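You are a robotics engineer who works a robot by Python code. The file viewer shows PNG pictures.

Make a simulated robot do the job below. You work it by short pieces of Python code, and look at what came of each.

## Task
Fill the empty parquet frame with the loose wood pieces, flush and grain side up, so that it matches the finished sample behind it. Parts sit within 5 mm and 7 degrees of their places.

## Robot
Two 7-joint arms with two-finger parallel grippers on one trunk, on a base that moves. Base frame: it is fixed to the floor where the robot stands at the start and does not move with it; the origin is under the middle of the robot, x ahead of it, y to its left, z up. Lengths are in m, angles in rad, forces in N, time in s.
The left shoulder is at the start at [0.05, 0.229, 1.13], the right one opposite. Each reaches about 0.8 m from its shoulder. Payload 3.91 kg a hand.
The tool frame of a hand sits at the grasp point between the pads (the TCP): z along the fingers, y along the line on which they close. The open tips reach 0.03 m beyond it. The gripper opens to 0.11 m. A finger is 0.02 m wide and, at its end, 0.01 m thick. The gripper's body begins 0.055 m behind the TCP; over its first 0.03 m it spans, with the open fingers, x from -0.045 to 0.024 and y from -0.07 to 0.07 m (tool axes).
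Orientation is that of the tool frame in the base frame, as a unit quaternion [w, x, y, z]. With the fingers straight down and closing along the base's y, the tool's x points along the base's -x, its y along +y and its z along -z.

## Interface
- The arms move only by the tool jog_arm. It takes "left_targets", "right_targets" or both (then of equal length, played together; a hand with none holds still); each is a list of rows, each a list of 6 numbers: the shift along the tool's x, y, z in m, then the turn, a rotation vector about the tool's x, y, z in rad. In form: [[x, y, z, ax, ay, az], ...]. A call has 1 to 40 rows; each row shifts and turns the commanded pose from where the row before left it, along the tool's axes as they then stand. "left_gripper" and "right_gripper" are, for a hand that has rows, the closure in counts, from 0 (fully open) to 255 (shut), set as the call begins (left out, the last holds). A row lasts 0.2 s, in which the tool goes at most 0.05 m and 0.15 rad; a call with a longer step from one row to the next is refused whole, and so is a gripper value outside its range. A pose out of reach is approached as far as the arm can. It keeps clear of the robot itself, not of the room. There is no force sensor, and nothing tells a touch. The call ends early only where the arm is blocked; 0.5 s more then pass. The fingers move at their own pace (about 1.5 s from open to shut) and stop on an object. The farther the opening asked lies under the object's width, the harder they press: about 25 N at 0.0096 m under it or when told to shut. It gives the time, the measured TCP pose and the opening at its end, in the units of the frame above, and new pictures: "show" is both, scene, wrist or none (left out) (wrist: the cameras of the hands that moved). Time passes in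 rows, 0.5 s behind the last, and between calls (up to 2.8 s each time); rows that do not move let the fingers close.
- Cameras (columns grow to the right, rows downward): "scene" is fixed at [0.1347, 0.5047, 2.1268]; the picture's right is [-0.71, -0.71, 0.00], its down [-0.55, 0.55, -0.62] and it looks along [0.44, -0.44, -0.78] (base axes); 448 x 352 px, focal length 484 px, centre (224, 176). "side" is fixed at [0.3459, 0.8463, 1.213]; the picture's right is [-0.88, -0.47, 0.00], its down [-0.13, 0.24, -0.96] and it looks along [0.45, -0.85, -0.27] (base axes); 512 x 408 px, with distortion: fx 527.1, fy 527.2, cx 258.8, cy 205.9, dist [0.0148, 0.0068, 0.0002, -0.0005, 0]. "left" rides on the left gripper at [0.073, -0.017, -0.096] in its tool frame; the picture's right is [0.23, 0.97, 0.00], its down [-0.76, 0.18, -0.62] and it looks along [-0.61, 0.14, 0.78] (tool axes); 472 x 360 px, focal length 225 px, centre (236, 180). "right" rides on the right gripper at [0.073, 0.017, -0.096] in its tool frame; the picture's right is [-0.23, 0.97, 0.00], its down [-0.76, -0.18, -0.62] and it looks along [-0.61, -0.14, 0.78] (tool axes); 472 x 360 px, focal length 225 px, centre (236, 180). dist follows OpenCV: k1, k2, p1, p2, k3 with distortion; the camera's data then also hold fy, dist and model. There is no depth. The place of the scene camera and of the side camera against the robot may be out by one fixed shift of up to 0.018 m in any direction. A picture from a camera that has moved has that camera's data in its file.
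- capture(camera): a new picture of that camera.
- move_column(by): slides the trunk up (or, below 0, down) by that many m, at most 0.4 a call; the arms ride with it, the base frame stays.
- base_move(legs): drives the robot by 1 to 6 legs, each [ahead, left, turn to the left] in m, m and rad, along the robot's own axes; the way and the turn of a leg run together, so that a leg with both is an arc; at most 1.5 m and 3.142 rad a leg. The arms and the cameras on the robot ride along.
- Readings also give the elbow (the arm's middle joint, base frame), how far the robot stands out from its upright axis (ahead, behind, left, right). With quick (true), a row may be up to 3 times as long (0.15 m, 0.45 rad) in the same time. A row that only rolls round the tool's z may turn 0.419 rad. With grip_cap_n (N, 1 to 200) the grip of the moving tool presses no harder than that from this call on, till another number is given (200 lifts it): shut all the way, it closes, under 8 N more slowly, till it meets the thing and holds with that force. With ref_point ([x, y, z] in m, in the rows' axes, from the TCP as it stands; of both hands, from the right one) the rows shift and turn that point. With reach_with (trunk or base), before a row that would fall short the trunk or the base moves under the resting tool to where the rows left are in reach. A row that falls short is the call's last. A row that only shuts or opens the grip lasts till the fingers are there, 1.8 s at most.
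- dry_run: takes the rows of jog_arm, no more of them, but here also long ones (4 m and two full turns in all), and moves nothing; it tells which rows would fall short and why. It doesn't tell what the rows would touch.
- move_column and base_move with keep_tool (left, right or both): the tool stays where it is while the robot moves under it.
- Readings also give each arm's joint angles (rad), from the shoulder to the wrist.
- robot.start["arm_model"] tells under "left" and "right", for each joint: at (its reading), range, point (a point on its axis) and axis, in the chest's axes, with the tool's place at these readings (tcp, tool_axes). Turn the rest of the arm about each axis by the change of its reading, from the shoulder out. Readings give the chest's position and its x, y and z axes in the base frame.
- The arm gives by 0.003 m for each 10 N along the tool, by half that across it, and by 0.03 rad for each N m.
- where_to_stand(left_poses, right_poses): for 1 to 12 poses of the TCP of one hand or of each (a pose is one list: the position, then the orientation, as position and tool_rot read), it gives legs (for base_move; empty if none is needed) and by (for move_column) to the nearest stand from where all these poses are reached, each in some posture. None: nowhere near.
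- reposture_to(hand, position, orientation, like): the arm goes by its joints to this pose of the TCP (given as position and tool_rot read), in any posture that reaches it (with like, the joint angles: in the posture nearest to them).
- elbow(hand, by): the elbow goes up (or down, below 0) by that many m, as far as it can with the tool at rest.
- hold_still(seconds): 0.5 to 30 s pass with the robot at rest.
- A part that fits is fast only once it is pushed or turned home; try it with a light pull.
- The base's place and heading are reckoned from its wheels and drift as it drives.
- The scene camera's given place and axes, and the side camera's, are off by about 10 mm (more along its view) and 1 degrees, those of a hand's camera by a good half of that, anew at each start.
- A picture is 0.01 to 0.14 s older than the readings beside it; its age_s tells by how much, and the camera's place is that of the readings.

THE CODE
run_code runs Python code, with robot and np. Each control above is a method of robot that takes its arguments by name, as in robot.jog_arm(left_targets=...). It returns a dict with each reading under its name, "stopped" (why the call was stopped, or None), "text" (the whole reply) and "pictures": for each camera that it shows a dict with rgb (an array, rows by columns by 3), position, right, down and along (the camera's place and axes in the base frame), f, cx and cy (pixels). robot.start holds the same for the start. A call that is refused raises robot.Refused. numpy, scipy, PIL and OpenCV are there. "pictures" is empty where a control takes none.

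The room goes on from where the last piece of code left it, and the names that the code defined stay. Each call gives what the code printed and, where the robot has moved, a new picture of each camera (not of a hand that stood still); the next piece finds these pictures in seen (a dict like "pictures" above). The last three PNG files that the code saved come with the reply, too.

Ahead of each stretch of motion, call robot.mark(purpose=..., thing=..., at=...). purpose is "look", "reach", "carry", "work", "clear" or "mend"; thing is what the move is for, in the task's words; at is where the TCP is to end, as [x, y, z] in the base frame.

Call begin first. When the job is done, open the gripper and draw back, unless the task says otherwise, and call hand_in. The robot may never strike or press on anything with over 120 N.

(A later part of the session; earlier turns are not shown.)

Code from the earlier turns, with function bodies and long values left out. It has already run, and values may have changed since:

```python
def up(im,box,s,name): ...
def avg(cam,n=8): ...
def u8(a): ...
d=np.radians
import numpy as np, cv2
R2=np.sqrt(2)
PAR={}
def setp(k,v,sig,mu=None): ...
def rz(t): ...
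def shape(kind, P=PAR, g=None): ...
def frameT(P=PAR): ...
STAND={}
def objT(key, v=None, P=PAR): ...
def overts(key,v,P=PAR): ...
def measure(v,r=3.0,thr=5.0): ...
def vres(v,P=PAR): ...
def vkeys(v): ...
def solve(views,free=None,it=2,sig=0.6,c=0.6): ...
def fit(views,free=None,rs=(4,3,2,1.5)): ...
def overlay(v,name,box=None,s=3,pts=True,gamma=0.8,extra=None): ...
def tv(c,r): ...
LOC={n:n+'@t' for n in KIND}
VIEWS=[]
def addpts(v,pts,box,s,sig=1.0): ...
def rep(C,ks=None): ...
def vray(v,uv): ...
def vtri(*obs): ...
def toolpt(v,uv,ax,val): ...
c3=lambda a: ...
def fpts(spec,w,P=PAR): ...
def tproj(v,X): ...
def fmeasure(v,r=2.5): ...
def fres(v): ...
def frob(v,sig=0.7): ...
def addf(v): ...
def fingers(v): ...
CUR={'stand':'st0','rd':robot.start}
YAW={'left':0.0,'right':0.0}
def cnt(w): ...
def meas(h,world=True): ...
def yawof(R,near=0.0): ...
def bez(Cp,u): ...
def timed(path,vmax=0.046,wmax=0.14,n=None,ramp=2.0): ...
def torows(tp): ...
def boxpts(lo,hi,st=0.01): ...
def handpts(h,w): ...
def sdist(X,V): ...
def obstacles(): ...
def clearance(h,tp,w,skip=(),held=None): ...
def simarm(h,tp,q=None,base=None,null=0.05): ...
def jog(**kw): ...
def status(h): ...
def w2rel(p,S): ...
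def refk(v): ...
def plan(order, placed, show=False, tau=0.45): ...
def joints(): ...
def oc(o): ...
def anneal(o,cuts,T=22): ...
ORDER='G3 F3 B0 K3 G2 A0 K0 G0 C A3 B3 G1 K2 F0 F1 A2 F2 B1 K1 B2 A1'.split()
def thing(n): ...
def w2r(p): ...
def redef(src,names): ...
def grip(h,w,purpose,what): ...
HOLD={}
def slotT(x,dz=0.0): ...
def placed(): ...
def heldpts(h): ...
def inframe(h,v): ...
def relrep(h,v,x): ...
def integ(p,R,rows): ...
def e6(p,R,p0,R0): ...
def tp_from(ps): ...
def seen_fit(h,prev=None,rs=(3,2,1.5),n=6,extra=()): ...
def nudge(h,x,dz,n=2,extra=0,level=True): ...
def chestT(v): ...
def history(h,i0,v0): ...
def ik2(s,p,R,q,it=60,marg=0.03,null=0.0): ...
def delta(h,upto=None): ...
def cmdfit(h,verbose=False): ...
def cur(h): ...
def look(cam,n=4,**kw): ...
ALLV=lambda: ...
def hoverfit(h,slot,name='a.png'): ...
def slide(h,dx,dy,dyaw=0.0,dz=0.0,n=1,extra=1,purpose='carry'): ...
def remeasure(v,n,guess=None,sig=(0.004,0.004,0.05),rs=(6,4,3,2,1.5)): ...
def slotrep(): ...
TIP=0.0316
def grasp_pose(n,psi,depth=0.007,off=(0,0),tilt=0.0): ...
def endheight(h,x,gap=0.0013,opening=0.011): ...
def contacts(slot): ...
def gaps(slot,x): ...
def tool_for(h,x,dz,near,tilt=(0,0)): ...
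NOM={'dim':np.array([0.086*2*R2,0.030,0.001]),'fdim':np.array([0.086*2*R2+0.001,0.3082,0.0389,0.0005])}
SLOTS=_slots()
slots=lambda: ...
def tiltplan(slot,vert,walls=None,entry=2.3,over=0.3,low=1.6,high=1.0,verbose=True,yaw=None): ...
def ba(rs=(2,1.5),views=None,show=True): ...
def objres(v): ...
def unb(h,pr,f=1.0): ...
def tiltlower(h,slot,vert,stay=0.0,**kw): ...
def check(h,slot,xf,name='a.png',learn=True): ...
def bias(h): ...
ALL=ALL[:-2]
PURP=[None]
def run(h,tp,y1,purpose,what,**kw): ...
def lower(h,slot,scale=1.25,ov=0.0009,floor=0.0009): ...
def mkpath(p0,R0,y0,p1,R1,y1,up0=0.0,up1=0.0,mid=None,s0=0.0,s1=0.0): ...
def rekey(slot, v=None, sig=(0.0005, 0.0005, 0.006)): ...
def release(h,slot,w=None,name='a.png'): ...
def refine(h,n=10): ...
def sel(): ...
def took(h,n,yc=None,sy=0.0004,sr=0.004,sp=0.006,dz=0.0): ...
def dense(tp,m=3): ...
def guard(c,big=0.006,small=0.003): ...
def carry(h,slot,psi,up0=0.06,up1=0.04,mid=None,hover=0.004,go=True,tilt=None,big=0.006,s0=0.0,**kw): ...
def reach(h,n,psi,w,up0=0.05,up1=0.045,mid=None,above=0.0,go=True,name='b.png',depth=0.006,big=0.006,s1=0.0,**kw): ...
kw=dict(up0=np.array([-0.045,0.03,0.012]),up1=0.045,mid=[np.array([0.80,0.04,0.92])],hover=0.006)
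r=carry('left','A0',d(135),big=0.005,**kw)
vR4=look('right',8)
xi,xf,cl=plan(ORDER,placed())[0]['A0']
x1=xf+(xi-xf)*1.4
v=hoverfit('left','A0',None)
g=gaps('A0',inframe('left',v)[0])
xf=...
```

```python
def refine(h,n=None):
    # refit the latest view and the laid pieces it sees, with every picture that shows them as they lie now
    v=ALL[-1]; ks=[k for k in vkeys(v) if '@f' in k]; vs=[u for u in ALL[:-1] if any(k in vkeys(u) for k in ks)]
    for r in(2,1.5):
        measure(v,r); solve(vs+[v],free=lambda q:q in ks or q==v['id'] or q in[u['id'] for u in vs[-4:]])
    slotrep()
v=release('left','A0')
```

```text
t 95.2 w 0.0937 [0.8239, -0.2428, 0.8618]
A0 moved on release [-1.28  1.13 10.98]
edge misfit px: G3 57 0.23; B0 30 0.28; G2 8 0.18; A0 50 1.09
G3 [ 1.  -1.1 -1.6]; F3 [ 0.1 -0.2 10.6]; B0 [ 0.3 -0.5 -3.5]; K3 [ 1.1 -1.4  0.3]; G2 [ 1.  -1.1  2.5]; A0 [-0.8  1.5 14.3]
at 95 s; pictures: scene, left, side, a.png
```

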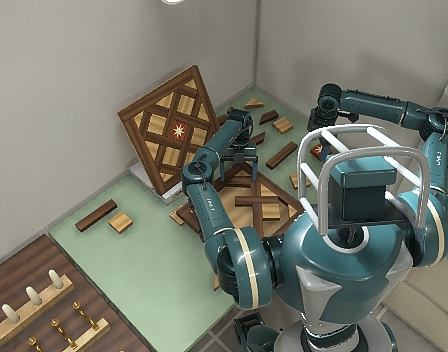

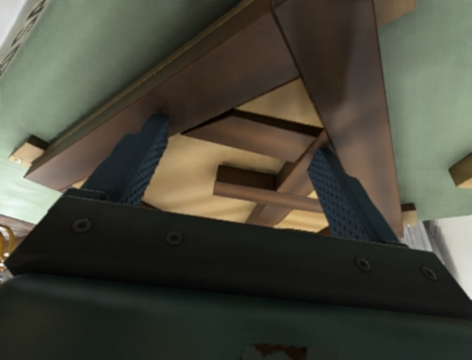

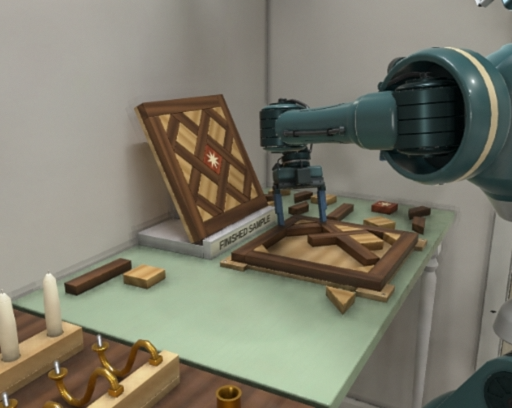

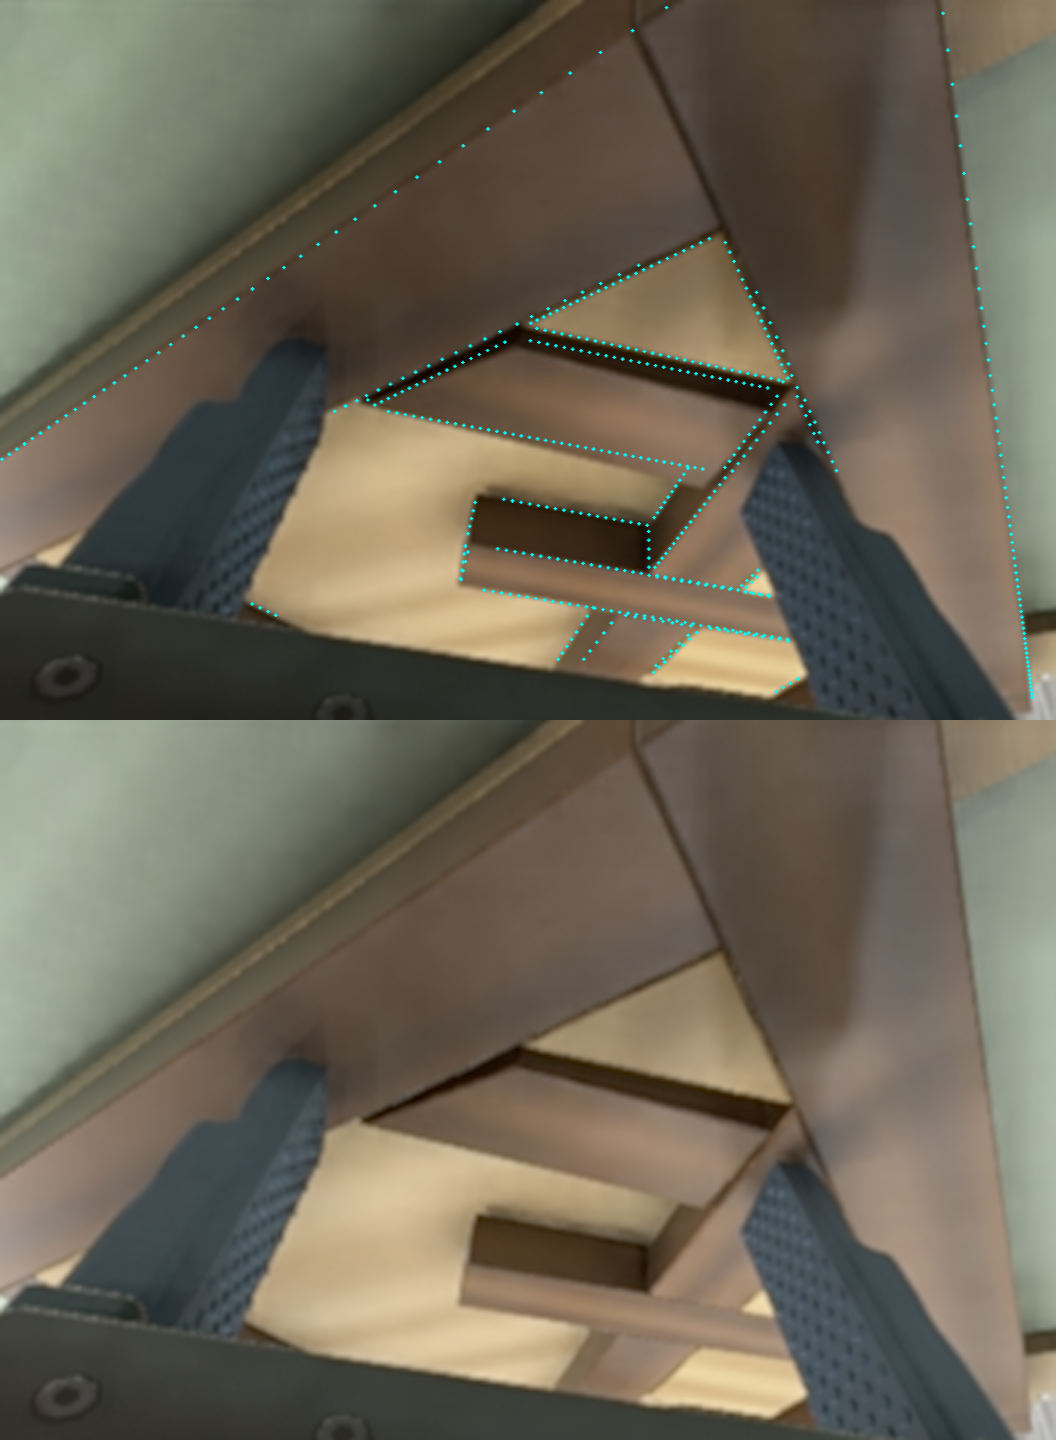

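```python
v=ALL[-1]; old=LOC['S2']; R,t=objT(old)
for guess in([0,0,0,0.003,0.03,-0.03],[-0.002,0.002,-0.05,0,0,0]):
    k='S2@x%d'%len(PAR); setp(k,np.array([t[0],t[1],np.arctan2(R[1,0],R[0,0]),t[2],0,0])+guess,[0.005,0.005,0.1,0.005,0.1,0.1]); v['objs']=[k if q.startswith('S2') else q for q in v['objs']]
    C=fit([v],free=lambda q:q==k,rs=(7,5,3,2,1.5)); V=overts(k,v); m=v['S']['o']==8+v['objs'].index(k)
    print(PAR[k],C[k],'corner heights over top',np.round((V[:4,2]-PAR['z'].sum())*1000,1),np.median(np.abs(vres(v)[m])),m.sum())
    Rf,tf=frameT(); print(np.round((Rf.T@(np.r_[PAR[k][:2],0]-tf))[:2]-SLOTS['A0'][1][:2],4),PAR[k][2]-SLOTS['A0'][1][2])
overlay(v,'a.png',(150,70,350,200),6)
up(u8(avg('side',8)['rgb']),(265,200,345,255),15,'b.png'); up(u8(avg('right',8)['rgb']),(190,180,320,250),10,'c.png')
```

```text
[ 0.8083 -0.2468 -2.374   0.8303 -0.0572  0.014 ] [0.0007 0.0003 0.0208 0.0006 0.0137 0.0126] corner heights over top [ 3.4  4.3  1.6 -0.8] 0.09653635973361993 96
[-0.0017  0.0034] -0.01780507223822614
[ 0.8057 -0.245  -2.4151  0.8275 -0.0177  0.0045] [0.0007 0.0005 0.0172 0.0008 0.0105 0.0135] corner heights over top [-0.1  0.2 -0.7 -1.4] 0.09691923695672897 97
[-0.0043  0.0052] -0.0588591087834196
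at 95 s; pictures: a.png, b.png, c.png
```

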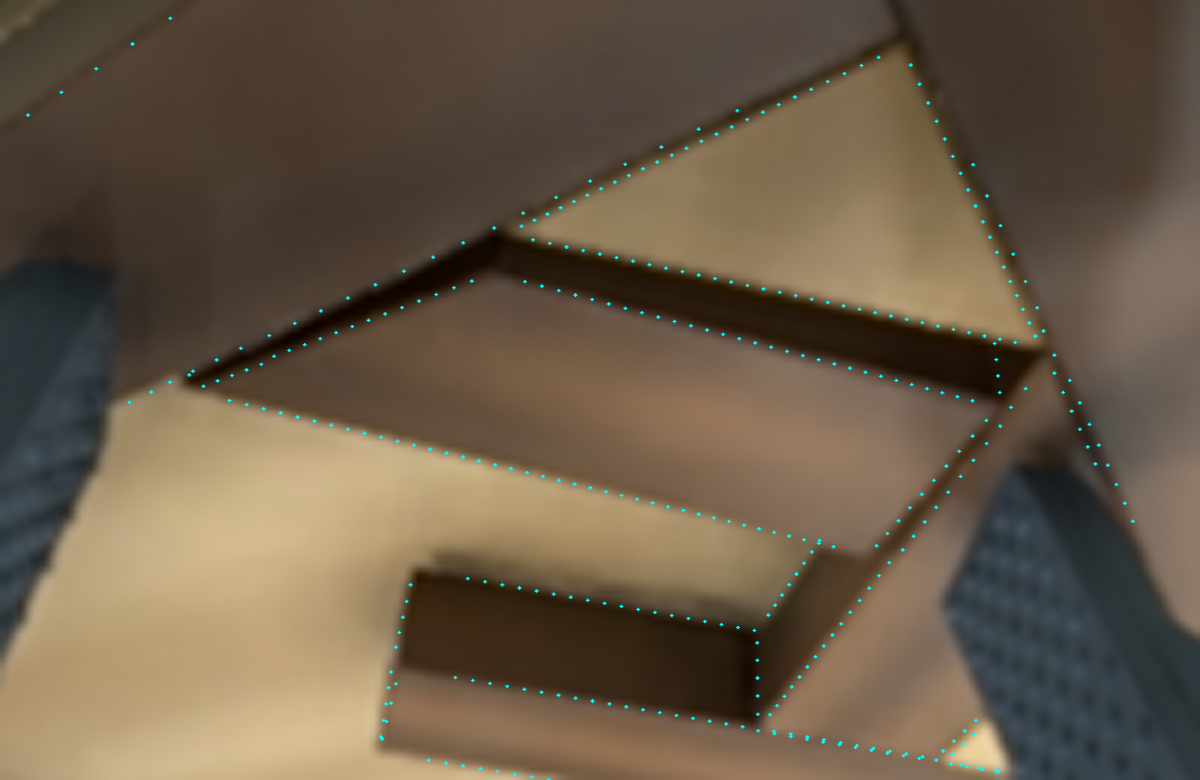

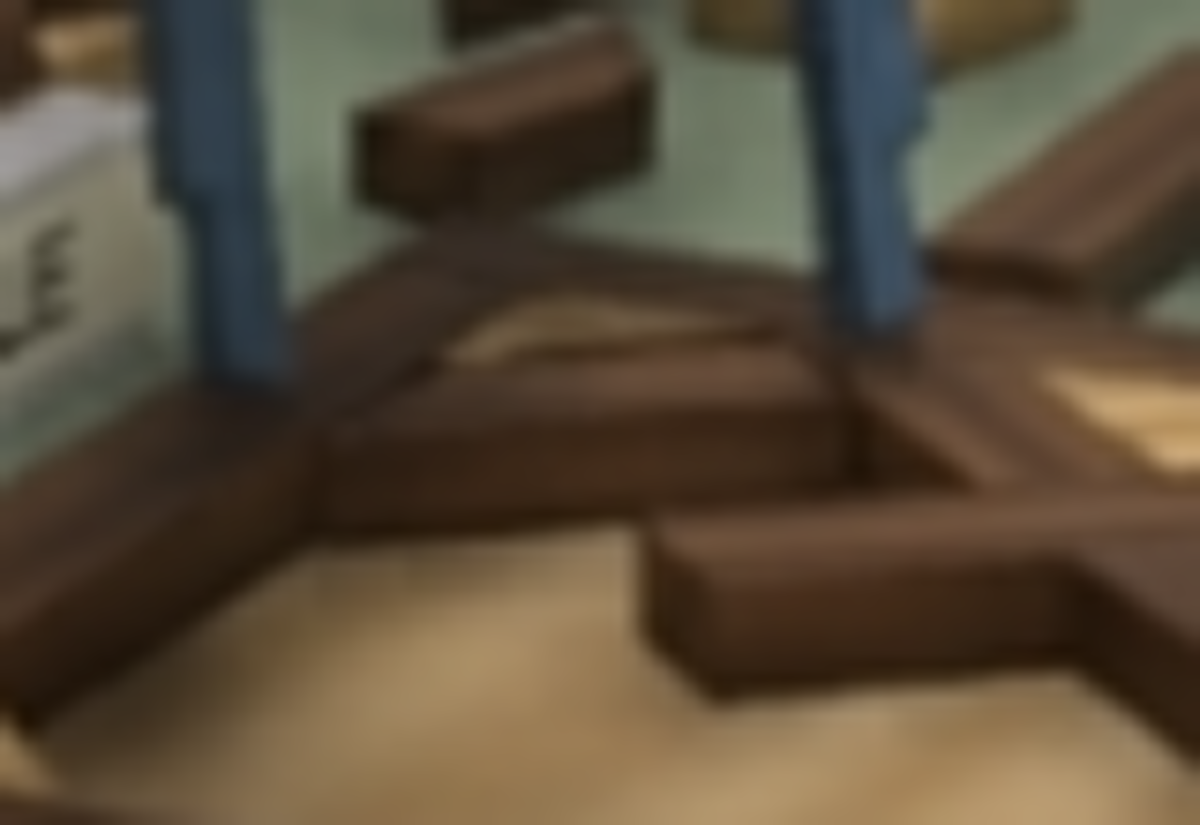

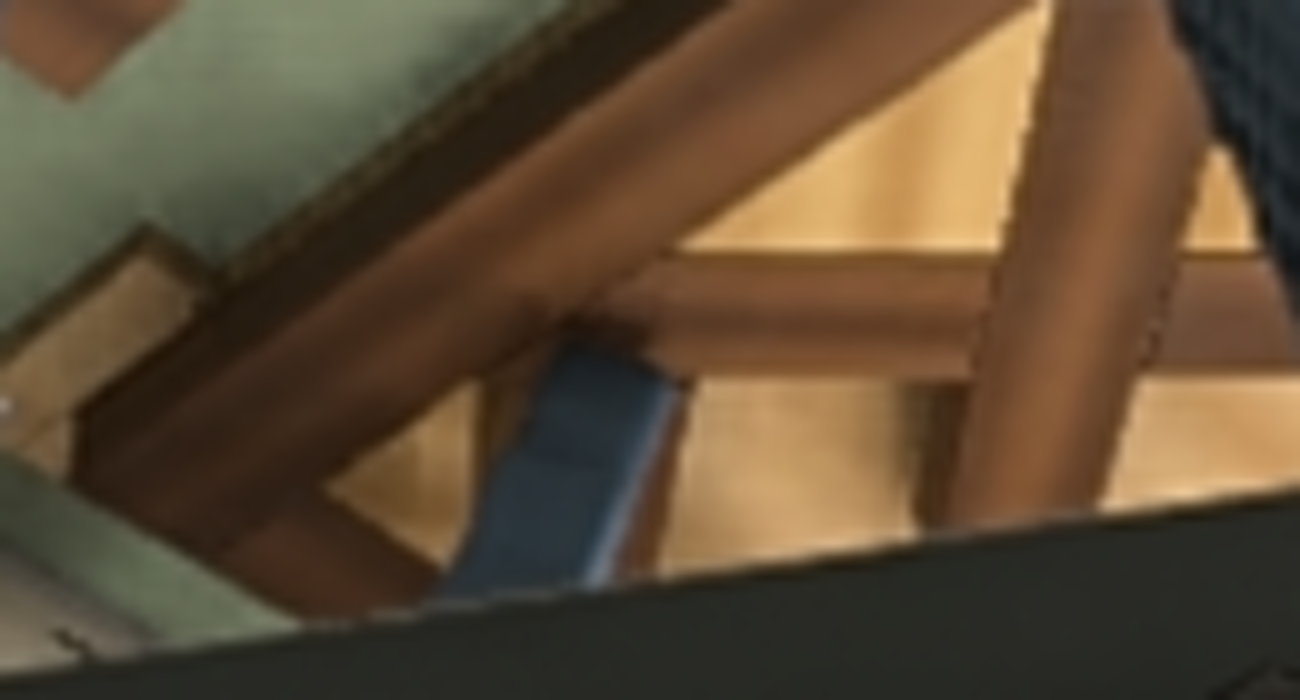

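```python
k='S2@f%d'%len(PAR); setp(k,SLOTS['A0'][1]+[-0.0043,0.0052,-0.059],[0.003,0.003,0.05]); LOC['S2']=k
v['objs']=[k if q.startswith('S2') else q for q in v['objs']]; C=fit([v],free=lambda q:q==k,rs=(2,1.5)); print(C[k]); slotrep()
import inspect
_reach=reach
def reach(h,n,psi,w,narrow=False,**kw):
    if narrow:   # tips are above everything laid, so the fingers may close on the way
        assert cur(h)[0][2]-TIP>PAR['z'].sum()-0.002
        keep=CUR['rd'][h+'_width']; CUR['rd'][h+'_width']=0.0
        try: return _reach(h,n,psi,w,**kw)
        finally:
            if CUR['rd'][h+'_width']==0.0: CUR['rd'][h+'_width']=keep
    return _reach(h,n,psi,w,**kw)
v=reach('left','Q1',d(91),0.070,narrow=True,mid=[np.array([0.80,-0.03,0.91]),np.array([0.86,0.12,0.91])])
if v is not None:
    grip('left',0.046,'reach','square'); v=took('left','Q1'); overlay(v,'a.png',(0,0,472,260),3)
    KW=dict(walls=('A0','B0'),entry=(2.5,2.5),over=(0.3,-1.2),low=2.5); T=tiltplan('K0',0,**KW); print(shape('sq')@rz(SLOTS['K0'][1][2])[:2,:2].T)
```

```text
[0.0002 0.0002 0.0041]
G3 [ 1.  -1.1 -1.6]; F3 [ 0.1 -0.2 10.6]; B0 [ 0.3 -0.5 -3.5]; K3 [ 1.1 -1.4  0.3]; G2 [ 1.  -1.1  2.5]; A0 [ -4.1   4.7 -80. ]
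yaw [135.0869  91.5161] {'Q1': (0.0073, 32), 'L1': (0.016, 35)}
14 rows; err [ 1.4 -0.9 -0.3] [ 2.8  0.  -4.7] w 0.0698 q [1.372, 1.23, -1.614, 1.353, -1.587, 1.332, -0.881] el [0.7396, 0.304, 1.1082] cz 1.1306
off grasp (tool axes) [-0.2 -1.2  0.5] [-0.7 -1.8  4.4] res 0.20
t 99.5 w 0.0542 [0.9791, 0.1379, 0.843]
in hand [ 0.0002 -0.0001  0.0254  0.0003 -0.0021 -0.0021] from [0.0002 0.     0.0251] +- [0.0001 0.0001 0.0002 0.0036 0.0037 0.0026]
K0 tilt deg [-2.6  2.6] corner heights [-2.5 -2.5  1.   1. ] entry [-4.6  8. ] seat [-3.5  5.1] end [ -1.6   1.7 -39.6]
  gaps entry {'A0': [2.5, 4.7], 'B0': [4.5, 2.5], 'G3': [-8.4, -10.5]}
  gaps seat {'A0': [-0.3, 1.9], 'B0': [3.2, 1.2], 'G3': [-5.6, -7.7]}
  gaps end {'A0': [-4.0, -1.8], 'B0': [2.2, 0.2], 'G3': [-1.9, -4.0]}
[[ 0.    -0.039]
 [ 0.039  0.   ]
 [-0.     0.039]
 [-0.039 -0.   ]]
at 100 s; pictures: scene, left, side, b.png, a.png
```

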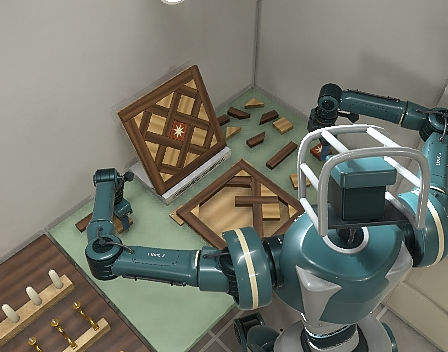

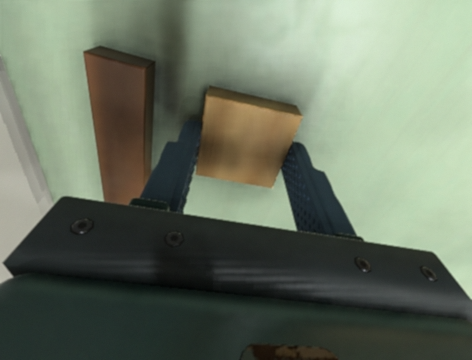

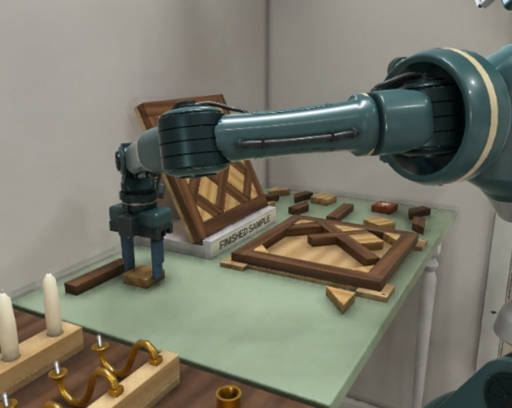

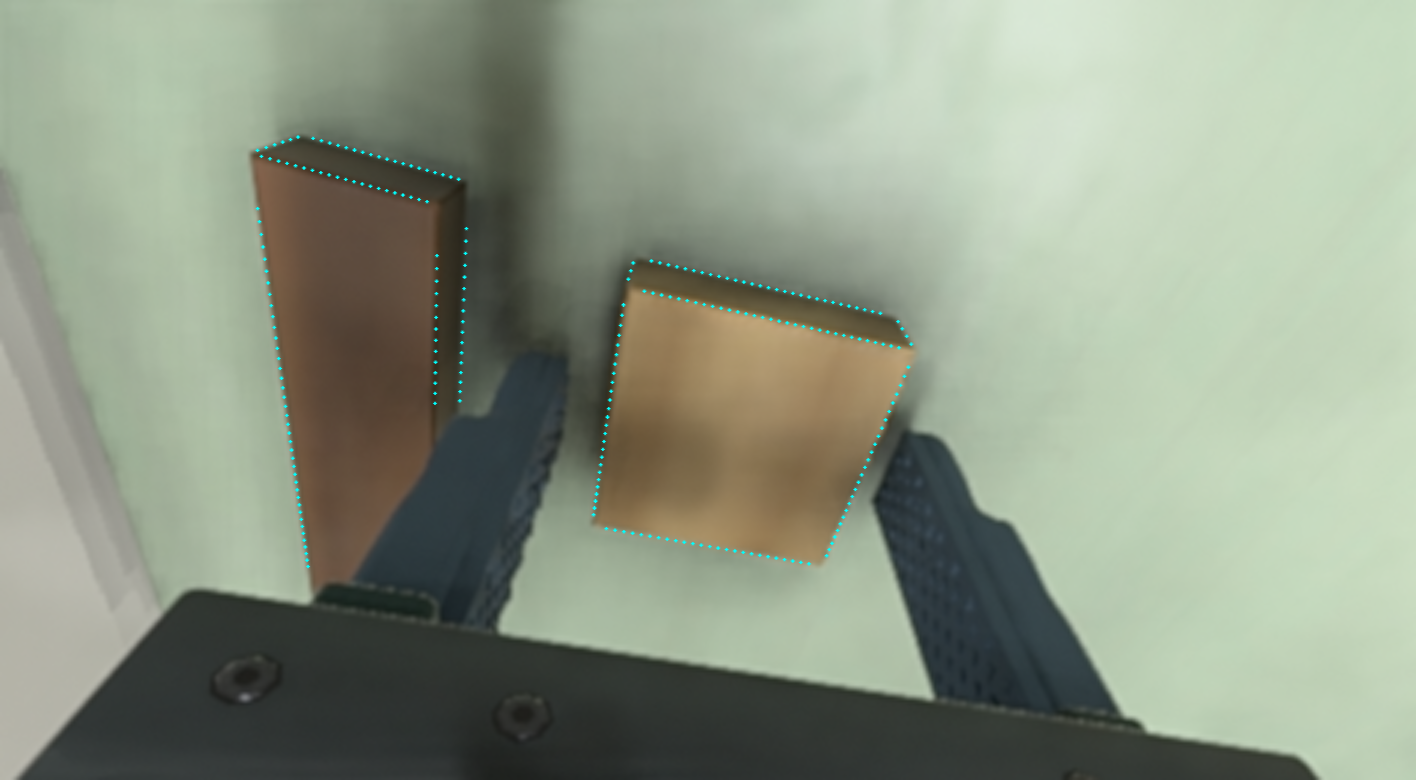

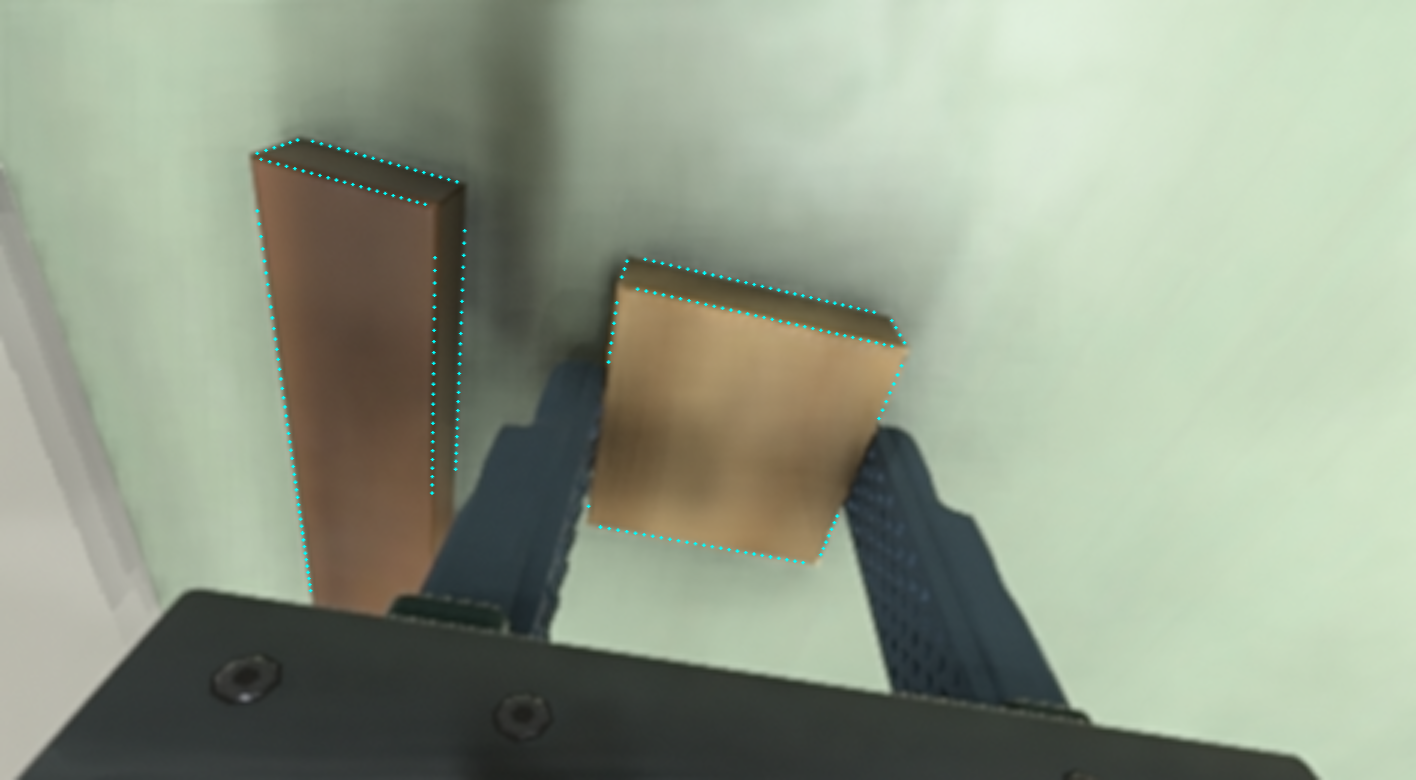

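```python
def manualT(slot,entry,seat,end,tdeg,low):
    # offsets (x,y,yaw mrad) in mm from the nominal place; tdeg: slope vector in degrees (uphill); low: depth of the lowest corner
    kind,x0=SLOTS[slot]; V=shape(kind,NOM)@rz(x0[2])[:2,:2].T*1000; t=np.tan(np.radians(tdeg)); hc=(-low-(V@t).min())/1000
    f=lambda o:x0+np.r_[o,0][:3]/1000
    T=dict(x1=f(entry),x2=f(seat),xf=f(end),t=t,hc=hc,lowest=-low/1000); print('corner heights',np.round(hc*1000+V@t,1))
    for k in('x1','x2','xf'): print('  ',k,gaps(slot,T[k]))
    return T
_tiltplan=tiltplan
def tiltplan(slot,vert,T=None,**kw): return T if T is not None else _tiltplan(slot,vert,**kw)
def tiltlower(h,slot,vert,stay=0.0,lag=0.0007,**kw):
    T=tiltplan(slot,vert,**kw); th=PAR['z'][1]; x1,x2,xf,t,hc=[T[k] for k in('x1','x2','xf','t','hc')]; xe=xf+(x2-xf)*stay
    u=(x2-x1)*[1,1,0]; L=np.linalg.norm(u); x2=x2+u/L*lag; he=endheight(h,xe); print('end height %.4f'%he); n=max(2,int(np.ceil(L/0.003)))
    mid=min(th-0.0032,th+hc-0.002)
    W=[cur(h)]+[unb(h,tool_for(h,x,dz,YAW[h],tt)[:2],f) for x,dz,tt,f in[(x1,th+hc+0.0012,t,0.5),(x1,th+hc,t,0.6)]+[(x1+(x2-x1)*s,th+hc,t,0.6) for s in np.linspace(0,1,n+1)[1:]]+[
        (x2,th+hc-0.0008,t*0.9,0.6),(x2,mid,t*0.55,0.7),((x2*2+xe)/3,(mid+he)/2,t*0.2,0.9),(xe,he+0.0006,t*0.03,1),(xe,he,t*0,1)]]
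    run(h,tp_from(W),YAW[h],'carry',thing(HOLD[h]),dry=False,extra=1)
    return xf
U=np.array([1,-1])/R2; Vv=np.array([1,1])/R2
T=manualT('K0',-9.9*U+2.0*Vv,2.2*U+1.0*Vv,1.4*U-0.8*Vv,-5.5*U,3.2)
r=carry('left','K0',d(135),tilt=0,T=T,mid=[np.array([0.86,0.12,0.91]),np.array([0.80,-0.03,0.91])],hover=0.003)
if r and not r['stopped']:
    v=hoverfit('left','K0','b.png'); refine('left'); objres(v); relrep('left',v,T['x1']); print(gaps('K0',T['x1']),gaps('K0',T['x2']))
```

```text
corner heights [-3.2 -3.2  2.1  2.1]
   x1 {'A0': [2.4, 6.8], 'B0': [3.0, 3.2], 'G3': [-10.5, -10.5]}
   x2 {'A0': [-9.7, -5.3], 'B0': [2.0, 2.2], 'G3': [1.6, 1.6]}
   xf {'A0': [-8.9, -4.5], 'B0': [0.2, 0.4], 'G3': [0.8, 0.8]}
yaw [ 91.5161 134.805 ] {'S1': (0.0086, 39), 'S2': (0.0086, 39), 'L3': (0.0119, 39), 'L2': (0.0197, 38)}
14 rows; err [-0.2  0.4 -1. ] [ 6.8 -3.5  1.2] w 0.0542 q [1.461, 0.442, -1.62, 1.541, -1.599, 1.541, 0.857] el [0.7935, 0.0716, 1.099] cz 1.1283
in hand [ 0.0003 -0.0001  0.0252 -0.0002 -0.0003 -0.0011] res held 0.37 rest 0.31
[[-0.3  0.7 -1.2  4.7 -2.2  3.2]]
G3 [ 1.  -1.1 -1.1]; F3 [ 0.  -0.4  9. ]; B0 [-0.  -0.3 -4.5]; K3 [ 1.1 -1.4 -0.1]; G2 [ 0.9 -1.2  0.5]; A0 [ -4.1   5.  -75.8]
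edge misfit px: B0 30 0.22; G2 16 0.16; A0 117 0.38
piece off target mm/mrad [ 1.01 -0.22  3.02] above floor 22.88 tilt [ 63.5 -71.1]
{'A0': [2.4, 6.6], 'B0': [3.1, 3.3], 'G3': [-10.5, -10.4]} {'A0': [-9.7, -5.5], 'B0': [2.1, 2.3], 'G3': [1.6, 1.7]}
at 103 s; pictures: scene, left, side, b.png
```

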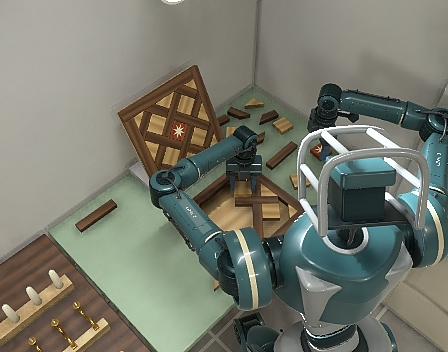

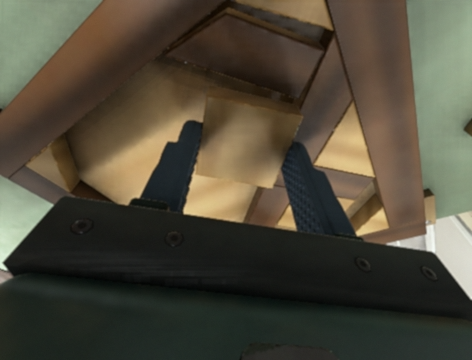

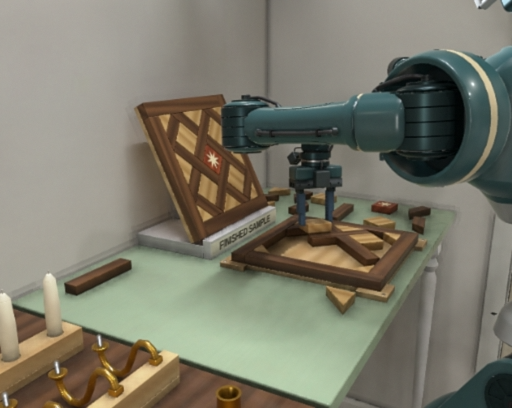

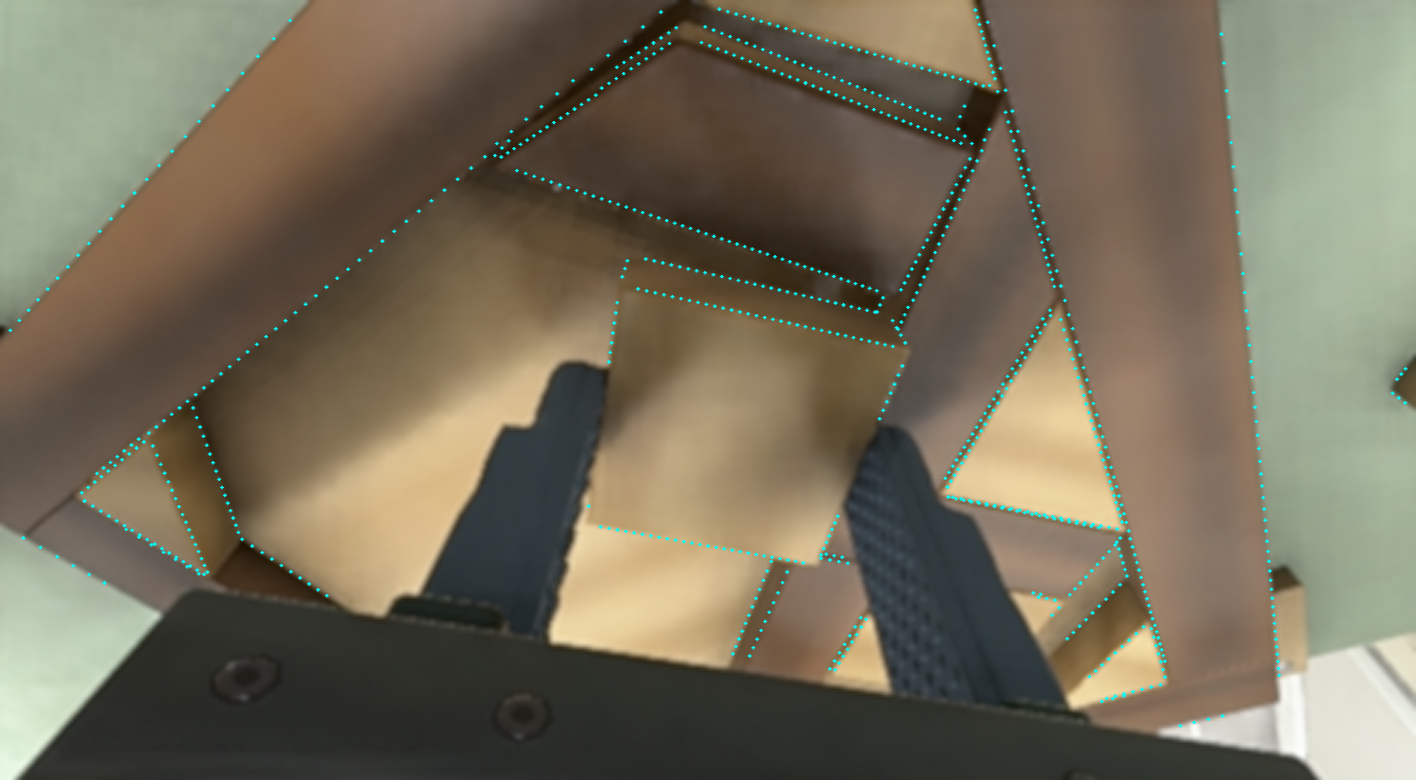

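```python
import inspect
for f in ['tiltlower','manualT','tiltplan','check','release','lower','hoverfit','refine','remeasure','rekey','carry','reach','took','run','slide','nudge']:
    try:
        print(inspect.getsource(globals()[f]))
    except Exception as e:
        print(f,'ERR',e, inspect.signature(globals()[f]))
print(T)
```

```text
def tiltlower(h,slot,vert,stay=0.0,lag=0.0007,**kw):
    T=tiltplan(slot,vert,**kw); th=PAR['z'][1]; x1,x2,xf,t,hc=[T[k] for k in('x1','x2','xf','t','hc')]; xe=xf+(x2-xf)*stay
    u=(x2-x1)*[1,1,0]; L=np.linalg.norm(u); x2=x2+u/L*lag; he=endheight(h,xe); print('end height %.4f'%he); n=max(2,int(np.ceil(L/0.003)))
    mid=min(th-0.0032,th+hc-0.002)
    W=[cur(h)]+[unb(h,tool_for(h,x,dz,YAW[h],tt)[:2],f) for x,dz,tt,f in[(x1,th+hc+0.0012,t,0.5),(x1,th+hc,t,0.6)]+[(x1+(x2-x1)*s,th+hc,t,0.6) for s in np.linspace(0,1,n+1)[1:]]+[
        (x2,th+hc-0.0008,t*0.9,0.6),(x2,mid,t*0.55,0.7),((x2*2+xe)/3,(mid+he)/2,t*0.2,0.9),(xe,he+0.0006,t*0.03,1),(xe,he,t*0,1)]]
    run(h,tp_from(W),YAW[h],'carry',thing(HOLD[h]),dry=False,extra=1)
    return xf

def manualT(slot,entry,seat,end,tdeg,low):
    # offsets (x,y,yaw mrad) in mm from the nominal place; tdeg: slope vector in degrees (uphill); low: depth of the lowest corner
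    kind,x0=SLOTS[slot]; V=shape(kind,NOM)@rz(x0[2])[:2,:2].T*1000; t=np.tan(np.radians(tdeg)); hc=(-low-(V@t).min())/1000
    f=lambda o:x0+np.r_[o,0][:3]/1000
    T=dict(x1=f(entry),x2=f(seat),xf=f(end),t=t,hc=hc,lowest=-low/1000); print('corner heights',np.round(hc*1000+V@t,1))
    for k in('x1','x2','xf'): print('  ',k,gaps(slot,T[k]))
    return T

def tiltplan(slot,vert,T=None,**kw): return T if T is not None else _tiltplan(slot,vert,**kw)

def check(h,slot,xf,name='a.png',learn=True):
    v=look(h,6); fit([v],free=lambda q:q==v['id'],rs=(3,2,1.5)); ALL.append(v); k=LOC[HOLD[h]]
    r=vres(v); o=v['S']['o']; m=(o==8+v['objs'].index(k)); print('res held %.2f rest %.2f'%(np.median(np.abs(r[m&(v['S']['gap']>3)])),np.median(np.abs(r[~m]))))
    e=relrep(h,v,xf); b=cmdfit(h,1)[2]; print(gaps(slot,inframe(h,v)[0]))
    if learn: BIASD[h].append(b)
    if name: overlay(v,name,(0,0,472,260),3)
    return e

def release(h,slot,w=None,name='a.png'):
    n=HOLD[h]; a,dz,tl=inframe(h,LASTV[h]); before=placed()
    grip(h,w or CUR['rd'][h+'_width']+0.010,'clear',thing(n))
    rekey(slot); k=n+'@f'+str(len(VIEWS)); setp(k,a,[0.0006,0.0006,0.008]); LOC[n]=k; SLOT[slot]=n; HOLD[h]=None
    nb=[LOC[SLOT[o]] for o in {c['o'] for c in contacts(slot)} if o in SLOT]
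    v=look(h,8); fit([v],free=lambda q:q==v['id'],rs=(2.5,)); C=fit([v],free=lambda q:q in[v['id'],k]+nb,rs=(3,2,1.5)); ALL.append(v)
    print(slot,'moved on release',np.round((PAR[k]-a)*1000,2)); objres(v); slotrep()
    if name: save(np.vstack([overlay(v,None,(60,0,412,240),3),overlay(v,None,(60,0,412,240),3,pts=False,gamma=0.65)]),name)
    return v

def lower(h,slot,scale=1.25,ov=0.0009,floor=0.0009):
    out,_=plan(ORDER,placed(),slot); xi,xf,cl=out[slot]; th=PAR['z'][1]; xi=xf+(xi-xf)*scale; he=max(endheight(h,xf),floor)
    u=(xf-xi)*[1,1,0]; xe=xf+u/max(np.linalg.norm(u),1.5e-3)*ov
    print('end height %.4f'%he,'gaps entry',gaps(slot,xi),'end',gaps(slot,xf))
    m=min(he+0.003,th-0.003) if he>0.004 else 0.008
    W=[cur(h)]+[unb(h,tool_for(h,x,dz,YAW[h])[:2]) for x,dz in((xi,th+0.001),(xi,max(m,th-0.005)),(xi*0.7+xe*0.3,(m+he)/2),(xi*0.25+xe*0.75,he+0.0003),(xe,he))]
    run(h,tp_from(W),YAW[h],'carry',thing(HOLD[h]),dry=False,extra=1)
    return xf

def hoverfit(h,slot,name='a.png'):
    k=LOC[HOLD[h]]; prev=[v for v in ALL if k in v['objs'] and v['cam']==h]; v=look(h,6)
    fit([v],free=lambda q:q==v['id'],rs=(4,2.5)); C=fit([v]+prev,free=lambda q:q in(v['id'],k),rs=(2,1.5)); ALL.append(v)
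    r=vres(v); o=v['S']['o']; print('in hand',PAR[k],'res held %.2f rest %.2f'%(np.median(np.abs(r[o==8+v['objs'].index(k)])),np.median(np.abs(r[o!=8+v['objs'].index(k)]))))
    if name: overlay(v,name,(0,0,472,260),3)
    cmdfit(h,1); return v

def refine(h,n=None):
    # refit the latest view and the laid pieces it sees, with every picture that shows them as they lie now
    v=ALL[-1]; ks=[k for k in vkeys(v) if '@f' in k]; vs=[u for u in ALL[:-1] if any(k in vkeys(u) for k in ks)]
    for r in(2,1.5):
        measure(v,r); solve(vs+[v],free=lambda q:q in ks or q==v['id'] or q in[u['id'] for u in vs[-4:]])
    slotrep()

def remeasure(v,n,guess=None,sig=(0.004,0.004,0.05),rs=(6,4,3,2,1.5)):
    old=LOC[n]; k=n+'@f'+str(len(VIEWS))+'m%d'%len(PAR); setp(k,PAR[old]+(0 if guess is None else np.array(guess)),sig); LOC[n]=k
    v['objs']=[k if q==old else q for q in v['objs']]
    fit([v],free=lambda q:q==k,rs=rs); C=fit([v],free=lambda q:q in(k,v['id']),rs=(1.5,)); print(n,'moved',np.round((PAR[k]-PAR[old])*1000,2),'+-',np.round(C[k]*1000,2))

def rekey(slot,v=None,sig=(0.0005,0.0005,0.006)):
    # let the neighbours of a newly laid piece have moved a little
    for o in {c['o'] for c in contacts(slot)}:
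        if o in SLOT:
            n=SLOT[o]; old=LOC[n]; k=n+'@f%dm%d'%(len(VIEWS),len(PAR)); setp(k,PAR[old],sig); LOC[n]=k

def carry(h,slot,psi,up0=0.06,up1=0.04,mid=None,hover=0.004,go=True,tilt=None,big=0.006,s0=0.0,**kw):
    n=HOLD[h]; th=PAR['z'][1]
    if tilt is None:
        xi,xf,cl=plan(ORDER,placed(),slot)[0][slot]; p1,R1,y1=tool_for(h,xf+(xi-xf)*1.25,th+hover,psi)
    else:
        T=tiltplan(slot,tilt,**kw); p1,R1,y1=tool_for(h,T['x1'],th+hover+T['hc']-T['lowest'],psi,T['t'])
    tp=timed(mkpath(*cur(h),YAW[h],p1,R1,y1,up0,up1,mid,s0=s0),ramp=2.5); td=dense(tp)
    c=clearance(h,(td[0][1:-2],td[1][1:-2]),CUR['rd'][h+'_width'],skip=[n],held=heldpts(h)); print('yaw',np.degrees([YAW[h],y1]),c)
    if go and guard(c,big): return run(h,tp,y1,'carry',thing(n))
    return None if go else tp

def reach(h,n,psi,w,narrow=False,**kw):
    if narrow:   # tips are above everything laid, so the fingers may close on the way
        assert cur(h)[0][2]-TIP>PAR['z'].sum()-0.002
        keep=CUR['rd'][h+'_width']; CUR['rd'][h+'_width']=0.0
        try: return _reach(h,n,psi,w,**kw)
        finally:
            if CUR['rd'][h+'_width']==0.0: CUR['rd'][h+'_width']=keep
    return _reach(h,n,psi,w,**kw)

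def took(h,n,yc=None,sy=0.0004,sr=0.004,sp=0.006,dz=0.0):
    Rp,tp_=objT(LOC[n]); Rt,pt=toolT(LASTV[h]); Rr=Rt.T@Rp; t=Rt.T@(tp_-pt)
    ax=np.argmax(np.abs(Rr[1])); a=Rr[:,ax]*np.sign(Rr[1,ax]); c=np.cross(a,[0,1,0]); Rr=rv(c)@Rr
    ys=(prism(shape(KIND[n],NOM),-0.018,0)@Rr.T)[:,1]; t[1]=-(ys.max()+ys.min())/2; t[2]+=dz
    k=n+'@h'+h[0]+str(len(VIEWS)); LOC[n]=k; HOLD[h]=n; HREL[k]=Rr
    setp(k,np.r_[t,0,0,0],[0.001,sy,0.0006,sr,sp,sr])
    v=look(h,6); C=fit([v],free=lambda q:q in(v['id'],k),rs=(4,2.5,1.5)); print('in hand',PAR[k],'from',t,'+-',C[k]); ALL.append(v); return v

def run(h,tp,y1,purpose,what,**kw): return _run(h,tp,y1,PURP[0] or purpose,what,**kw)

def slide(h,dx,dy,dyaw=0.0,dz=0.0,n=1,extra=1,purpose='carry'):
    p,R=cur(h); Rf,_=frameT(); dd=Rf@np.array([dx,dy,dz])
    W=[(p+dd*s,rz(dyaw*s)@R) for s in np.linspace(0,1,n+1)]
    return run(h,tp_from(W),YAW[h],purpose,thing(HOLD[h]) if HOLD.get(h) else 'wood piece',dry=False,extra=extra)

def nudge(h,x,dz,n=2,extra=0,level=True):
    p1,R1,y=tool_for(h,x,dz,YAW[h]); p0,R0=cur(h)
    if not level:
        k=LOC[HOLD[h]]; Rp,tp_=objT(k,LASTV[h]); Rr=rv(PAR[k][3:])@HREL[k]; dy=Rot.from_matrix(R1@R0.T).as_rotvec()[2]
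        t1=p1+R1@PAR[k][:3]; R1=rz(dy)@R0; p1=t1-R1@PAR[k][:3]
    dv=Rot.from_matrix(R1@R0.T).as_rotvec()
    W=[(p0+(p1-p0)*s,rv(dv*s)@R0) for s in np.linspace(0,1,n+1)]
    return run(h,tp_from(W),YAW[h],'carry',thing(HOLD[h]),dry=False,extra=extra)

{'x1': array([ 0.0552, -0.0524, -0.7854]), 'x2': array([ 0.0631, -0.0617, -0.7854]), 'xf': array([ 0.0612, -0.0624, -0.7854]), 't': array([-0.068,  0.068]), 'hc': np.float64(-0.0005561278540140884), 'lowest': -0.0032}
at 103 s; pictures: none, as the robot has not moved
```

```python
overlay(ALL[-1],'a.png',(0,0,472,300),3)
print(SLOTS['K0'],SLOTS['A0']); print([ (c['o']) for c in contacts('K0')]); slotrep()
for k in('x1','x2','xf'): print('  ',k,gaps('K0',T[k]))
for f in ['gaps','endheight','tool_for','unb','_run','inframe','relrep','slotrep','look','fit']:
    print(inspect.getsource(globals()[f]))
```

```text
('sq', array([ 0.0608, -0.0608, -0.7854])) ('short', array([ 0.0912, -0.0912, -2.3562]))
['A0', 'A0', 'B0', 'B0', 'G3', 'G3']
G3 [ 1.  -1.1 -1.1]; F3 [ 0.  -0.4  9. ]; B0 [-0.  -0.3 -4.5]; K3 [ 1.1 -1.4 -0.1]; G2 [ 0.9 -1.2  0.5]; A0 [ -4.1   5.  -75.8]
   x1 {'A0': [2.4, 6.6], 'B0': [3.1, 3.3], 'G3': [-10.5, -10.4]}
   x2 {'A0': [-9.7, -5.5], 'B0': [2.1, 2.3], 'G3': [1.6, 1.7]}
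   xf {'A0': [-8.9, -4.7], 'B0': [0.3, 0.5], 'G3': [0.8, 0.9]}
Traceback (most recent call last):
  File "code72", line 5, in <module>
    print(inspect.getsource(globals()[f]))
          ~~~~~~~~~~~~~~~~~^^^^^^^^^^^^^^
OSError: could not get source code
at 103 s; pictures: a.png
```

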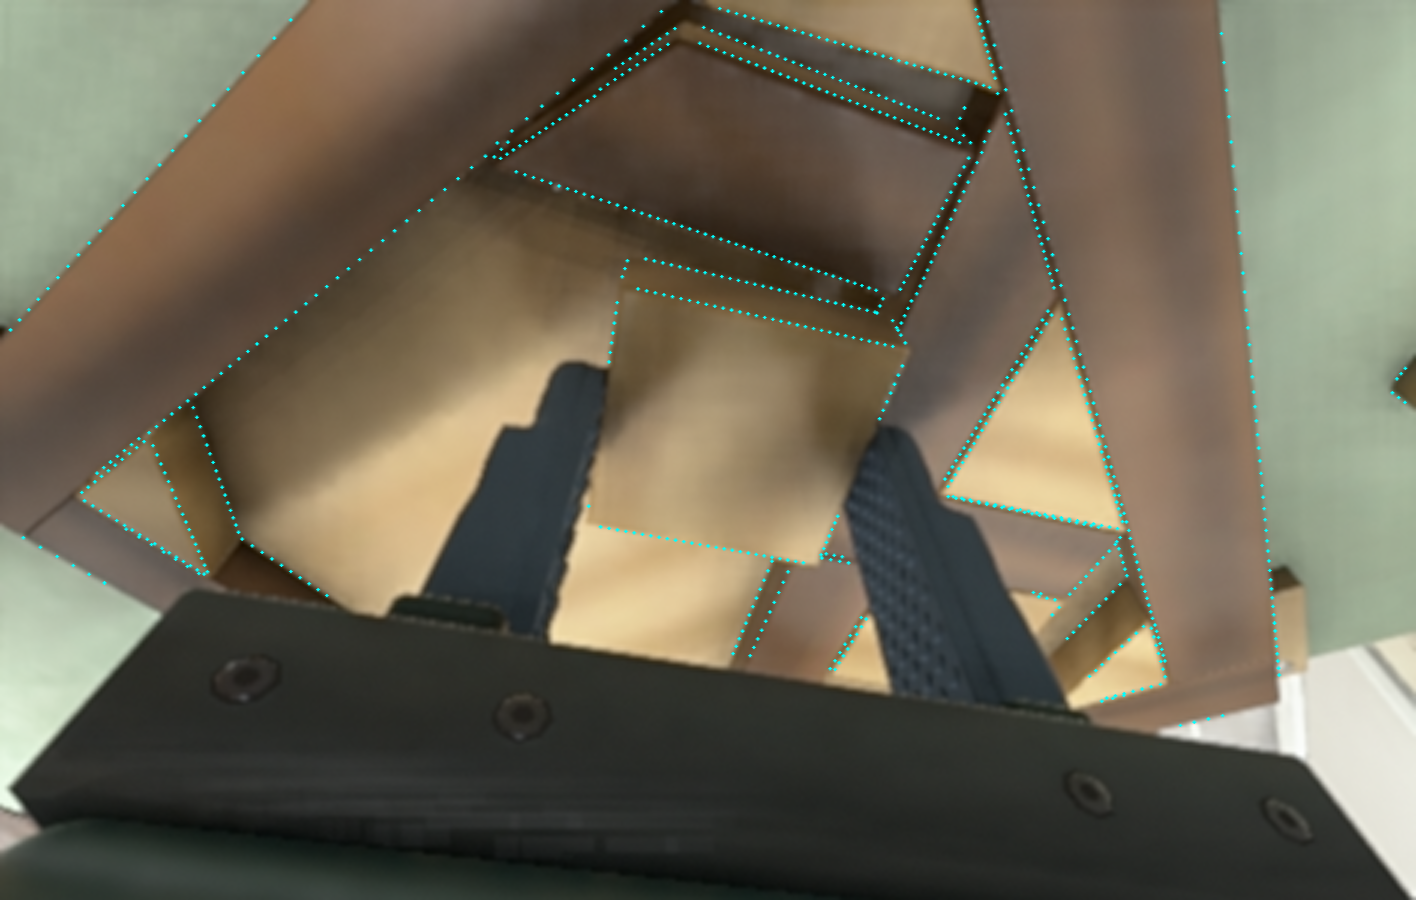

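```python
xf=tiltlower('left','K0',0,T=T)
k='S2@f%dp'%len(VIEWS); setp(k,SLOTS['A0'][1]+[0.0007,-0.0007,0],[.002,.002,.03]); LOC['S2']=k
v=look('left',6); fit([v],free=lambda q:q==v['id'],rs=(3,2)); C=fit([v],free=lambda q:q in(v['id'],k),rs=(4,3,2,1.5)); ALL.append(v)
objres(v); slotrep(); relrep('left',v,xf); print(gaps('K0',inframe('left',v)[0])); print(cmdfit('left',1)[2])
overlay(v,'a.png',(0,0,472,300),3)
```

```text
end height 0.0077
13 rows; err [-0.2  0.1  1.2] [ 0.7 -2.3 -0.5] w 0.0542 q [1.438, 0.456, -1.634, 1.58, -1.689, 1.456, 0.888] el [0.7939, 0.0743, 1.0903] cz 1.1283
edge misfit px: G3 26 0.07; B0 18 0.16; G2 6 0.18; A0 52 0.22
G3 [ 1.  -1.1 -1.1]; F3 [ 0.  -0.4  9. ]; B0 [-0.  -0.3 -4.5]; K3 [ 1.1 -1.4 -0.1]; G2 [ 0.9 -1.2  0.5]; A0 [ 0.9 -0.1 17.3]
piece off target mm/mrad [-0.43  0.15 -0.51] above floor 8.80 tilt [ 1.  -2.2]
{'A0': [1.2, 0.2], 'B0': [0.1, 0.3], 'G3': [0.4, 0.4]}
[[-0.1  0.1  0.2  1.4 -1.3 -0.4]]
[-0.0001  0.0001  0.0002  0.0014 -0.0013 -0.0004]
at 105 s; pictures: scene, left, side, a.png
```

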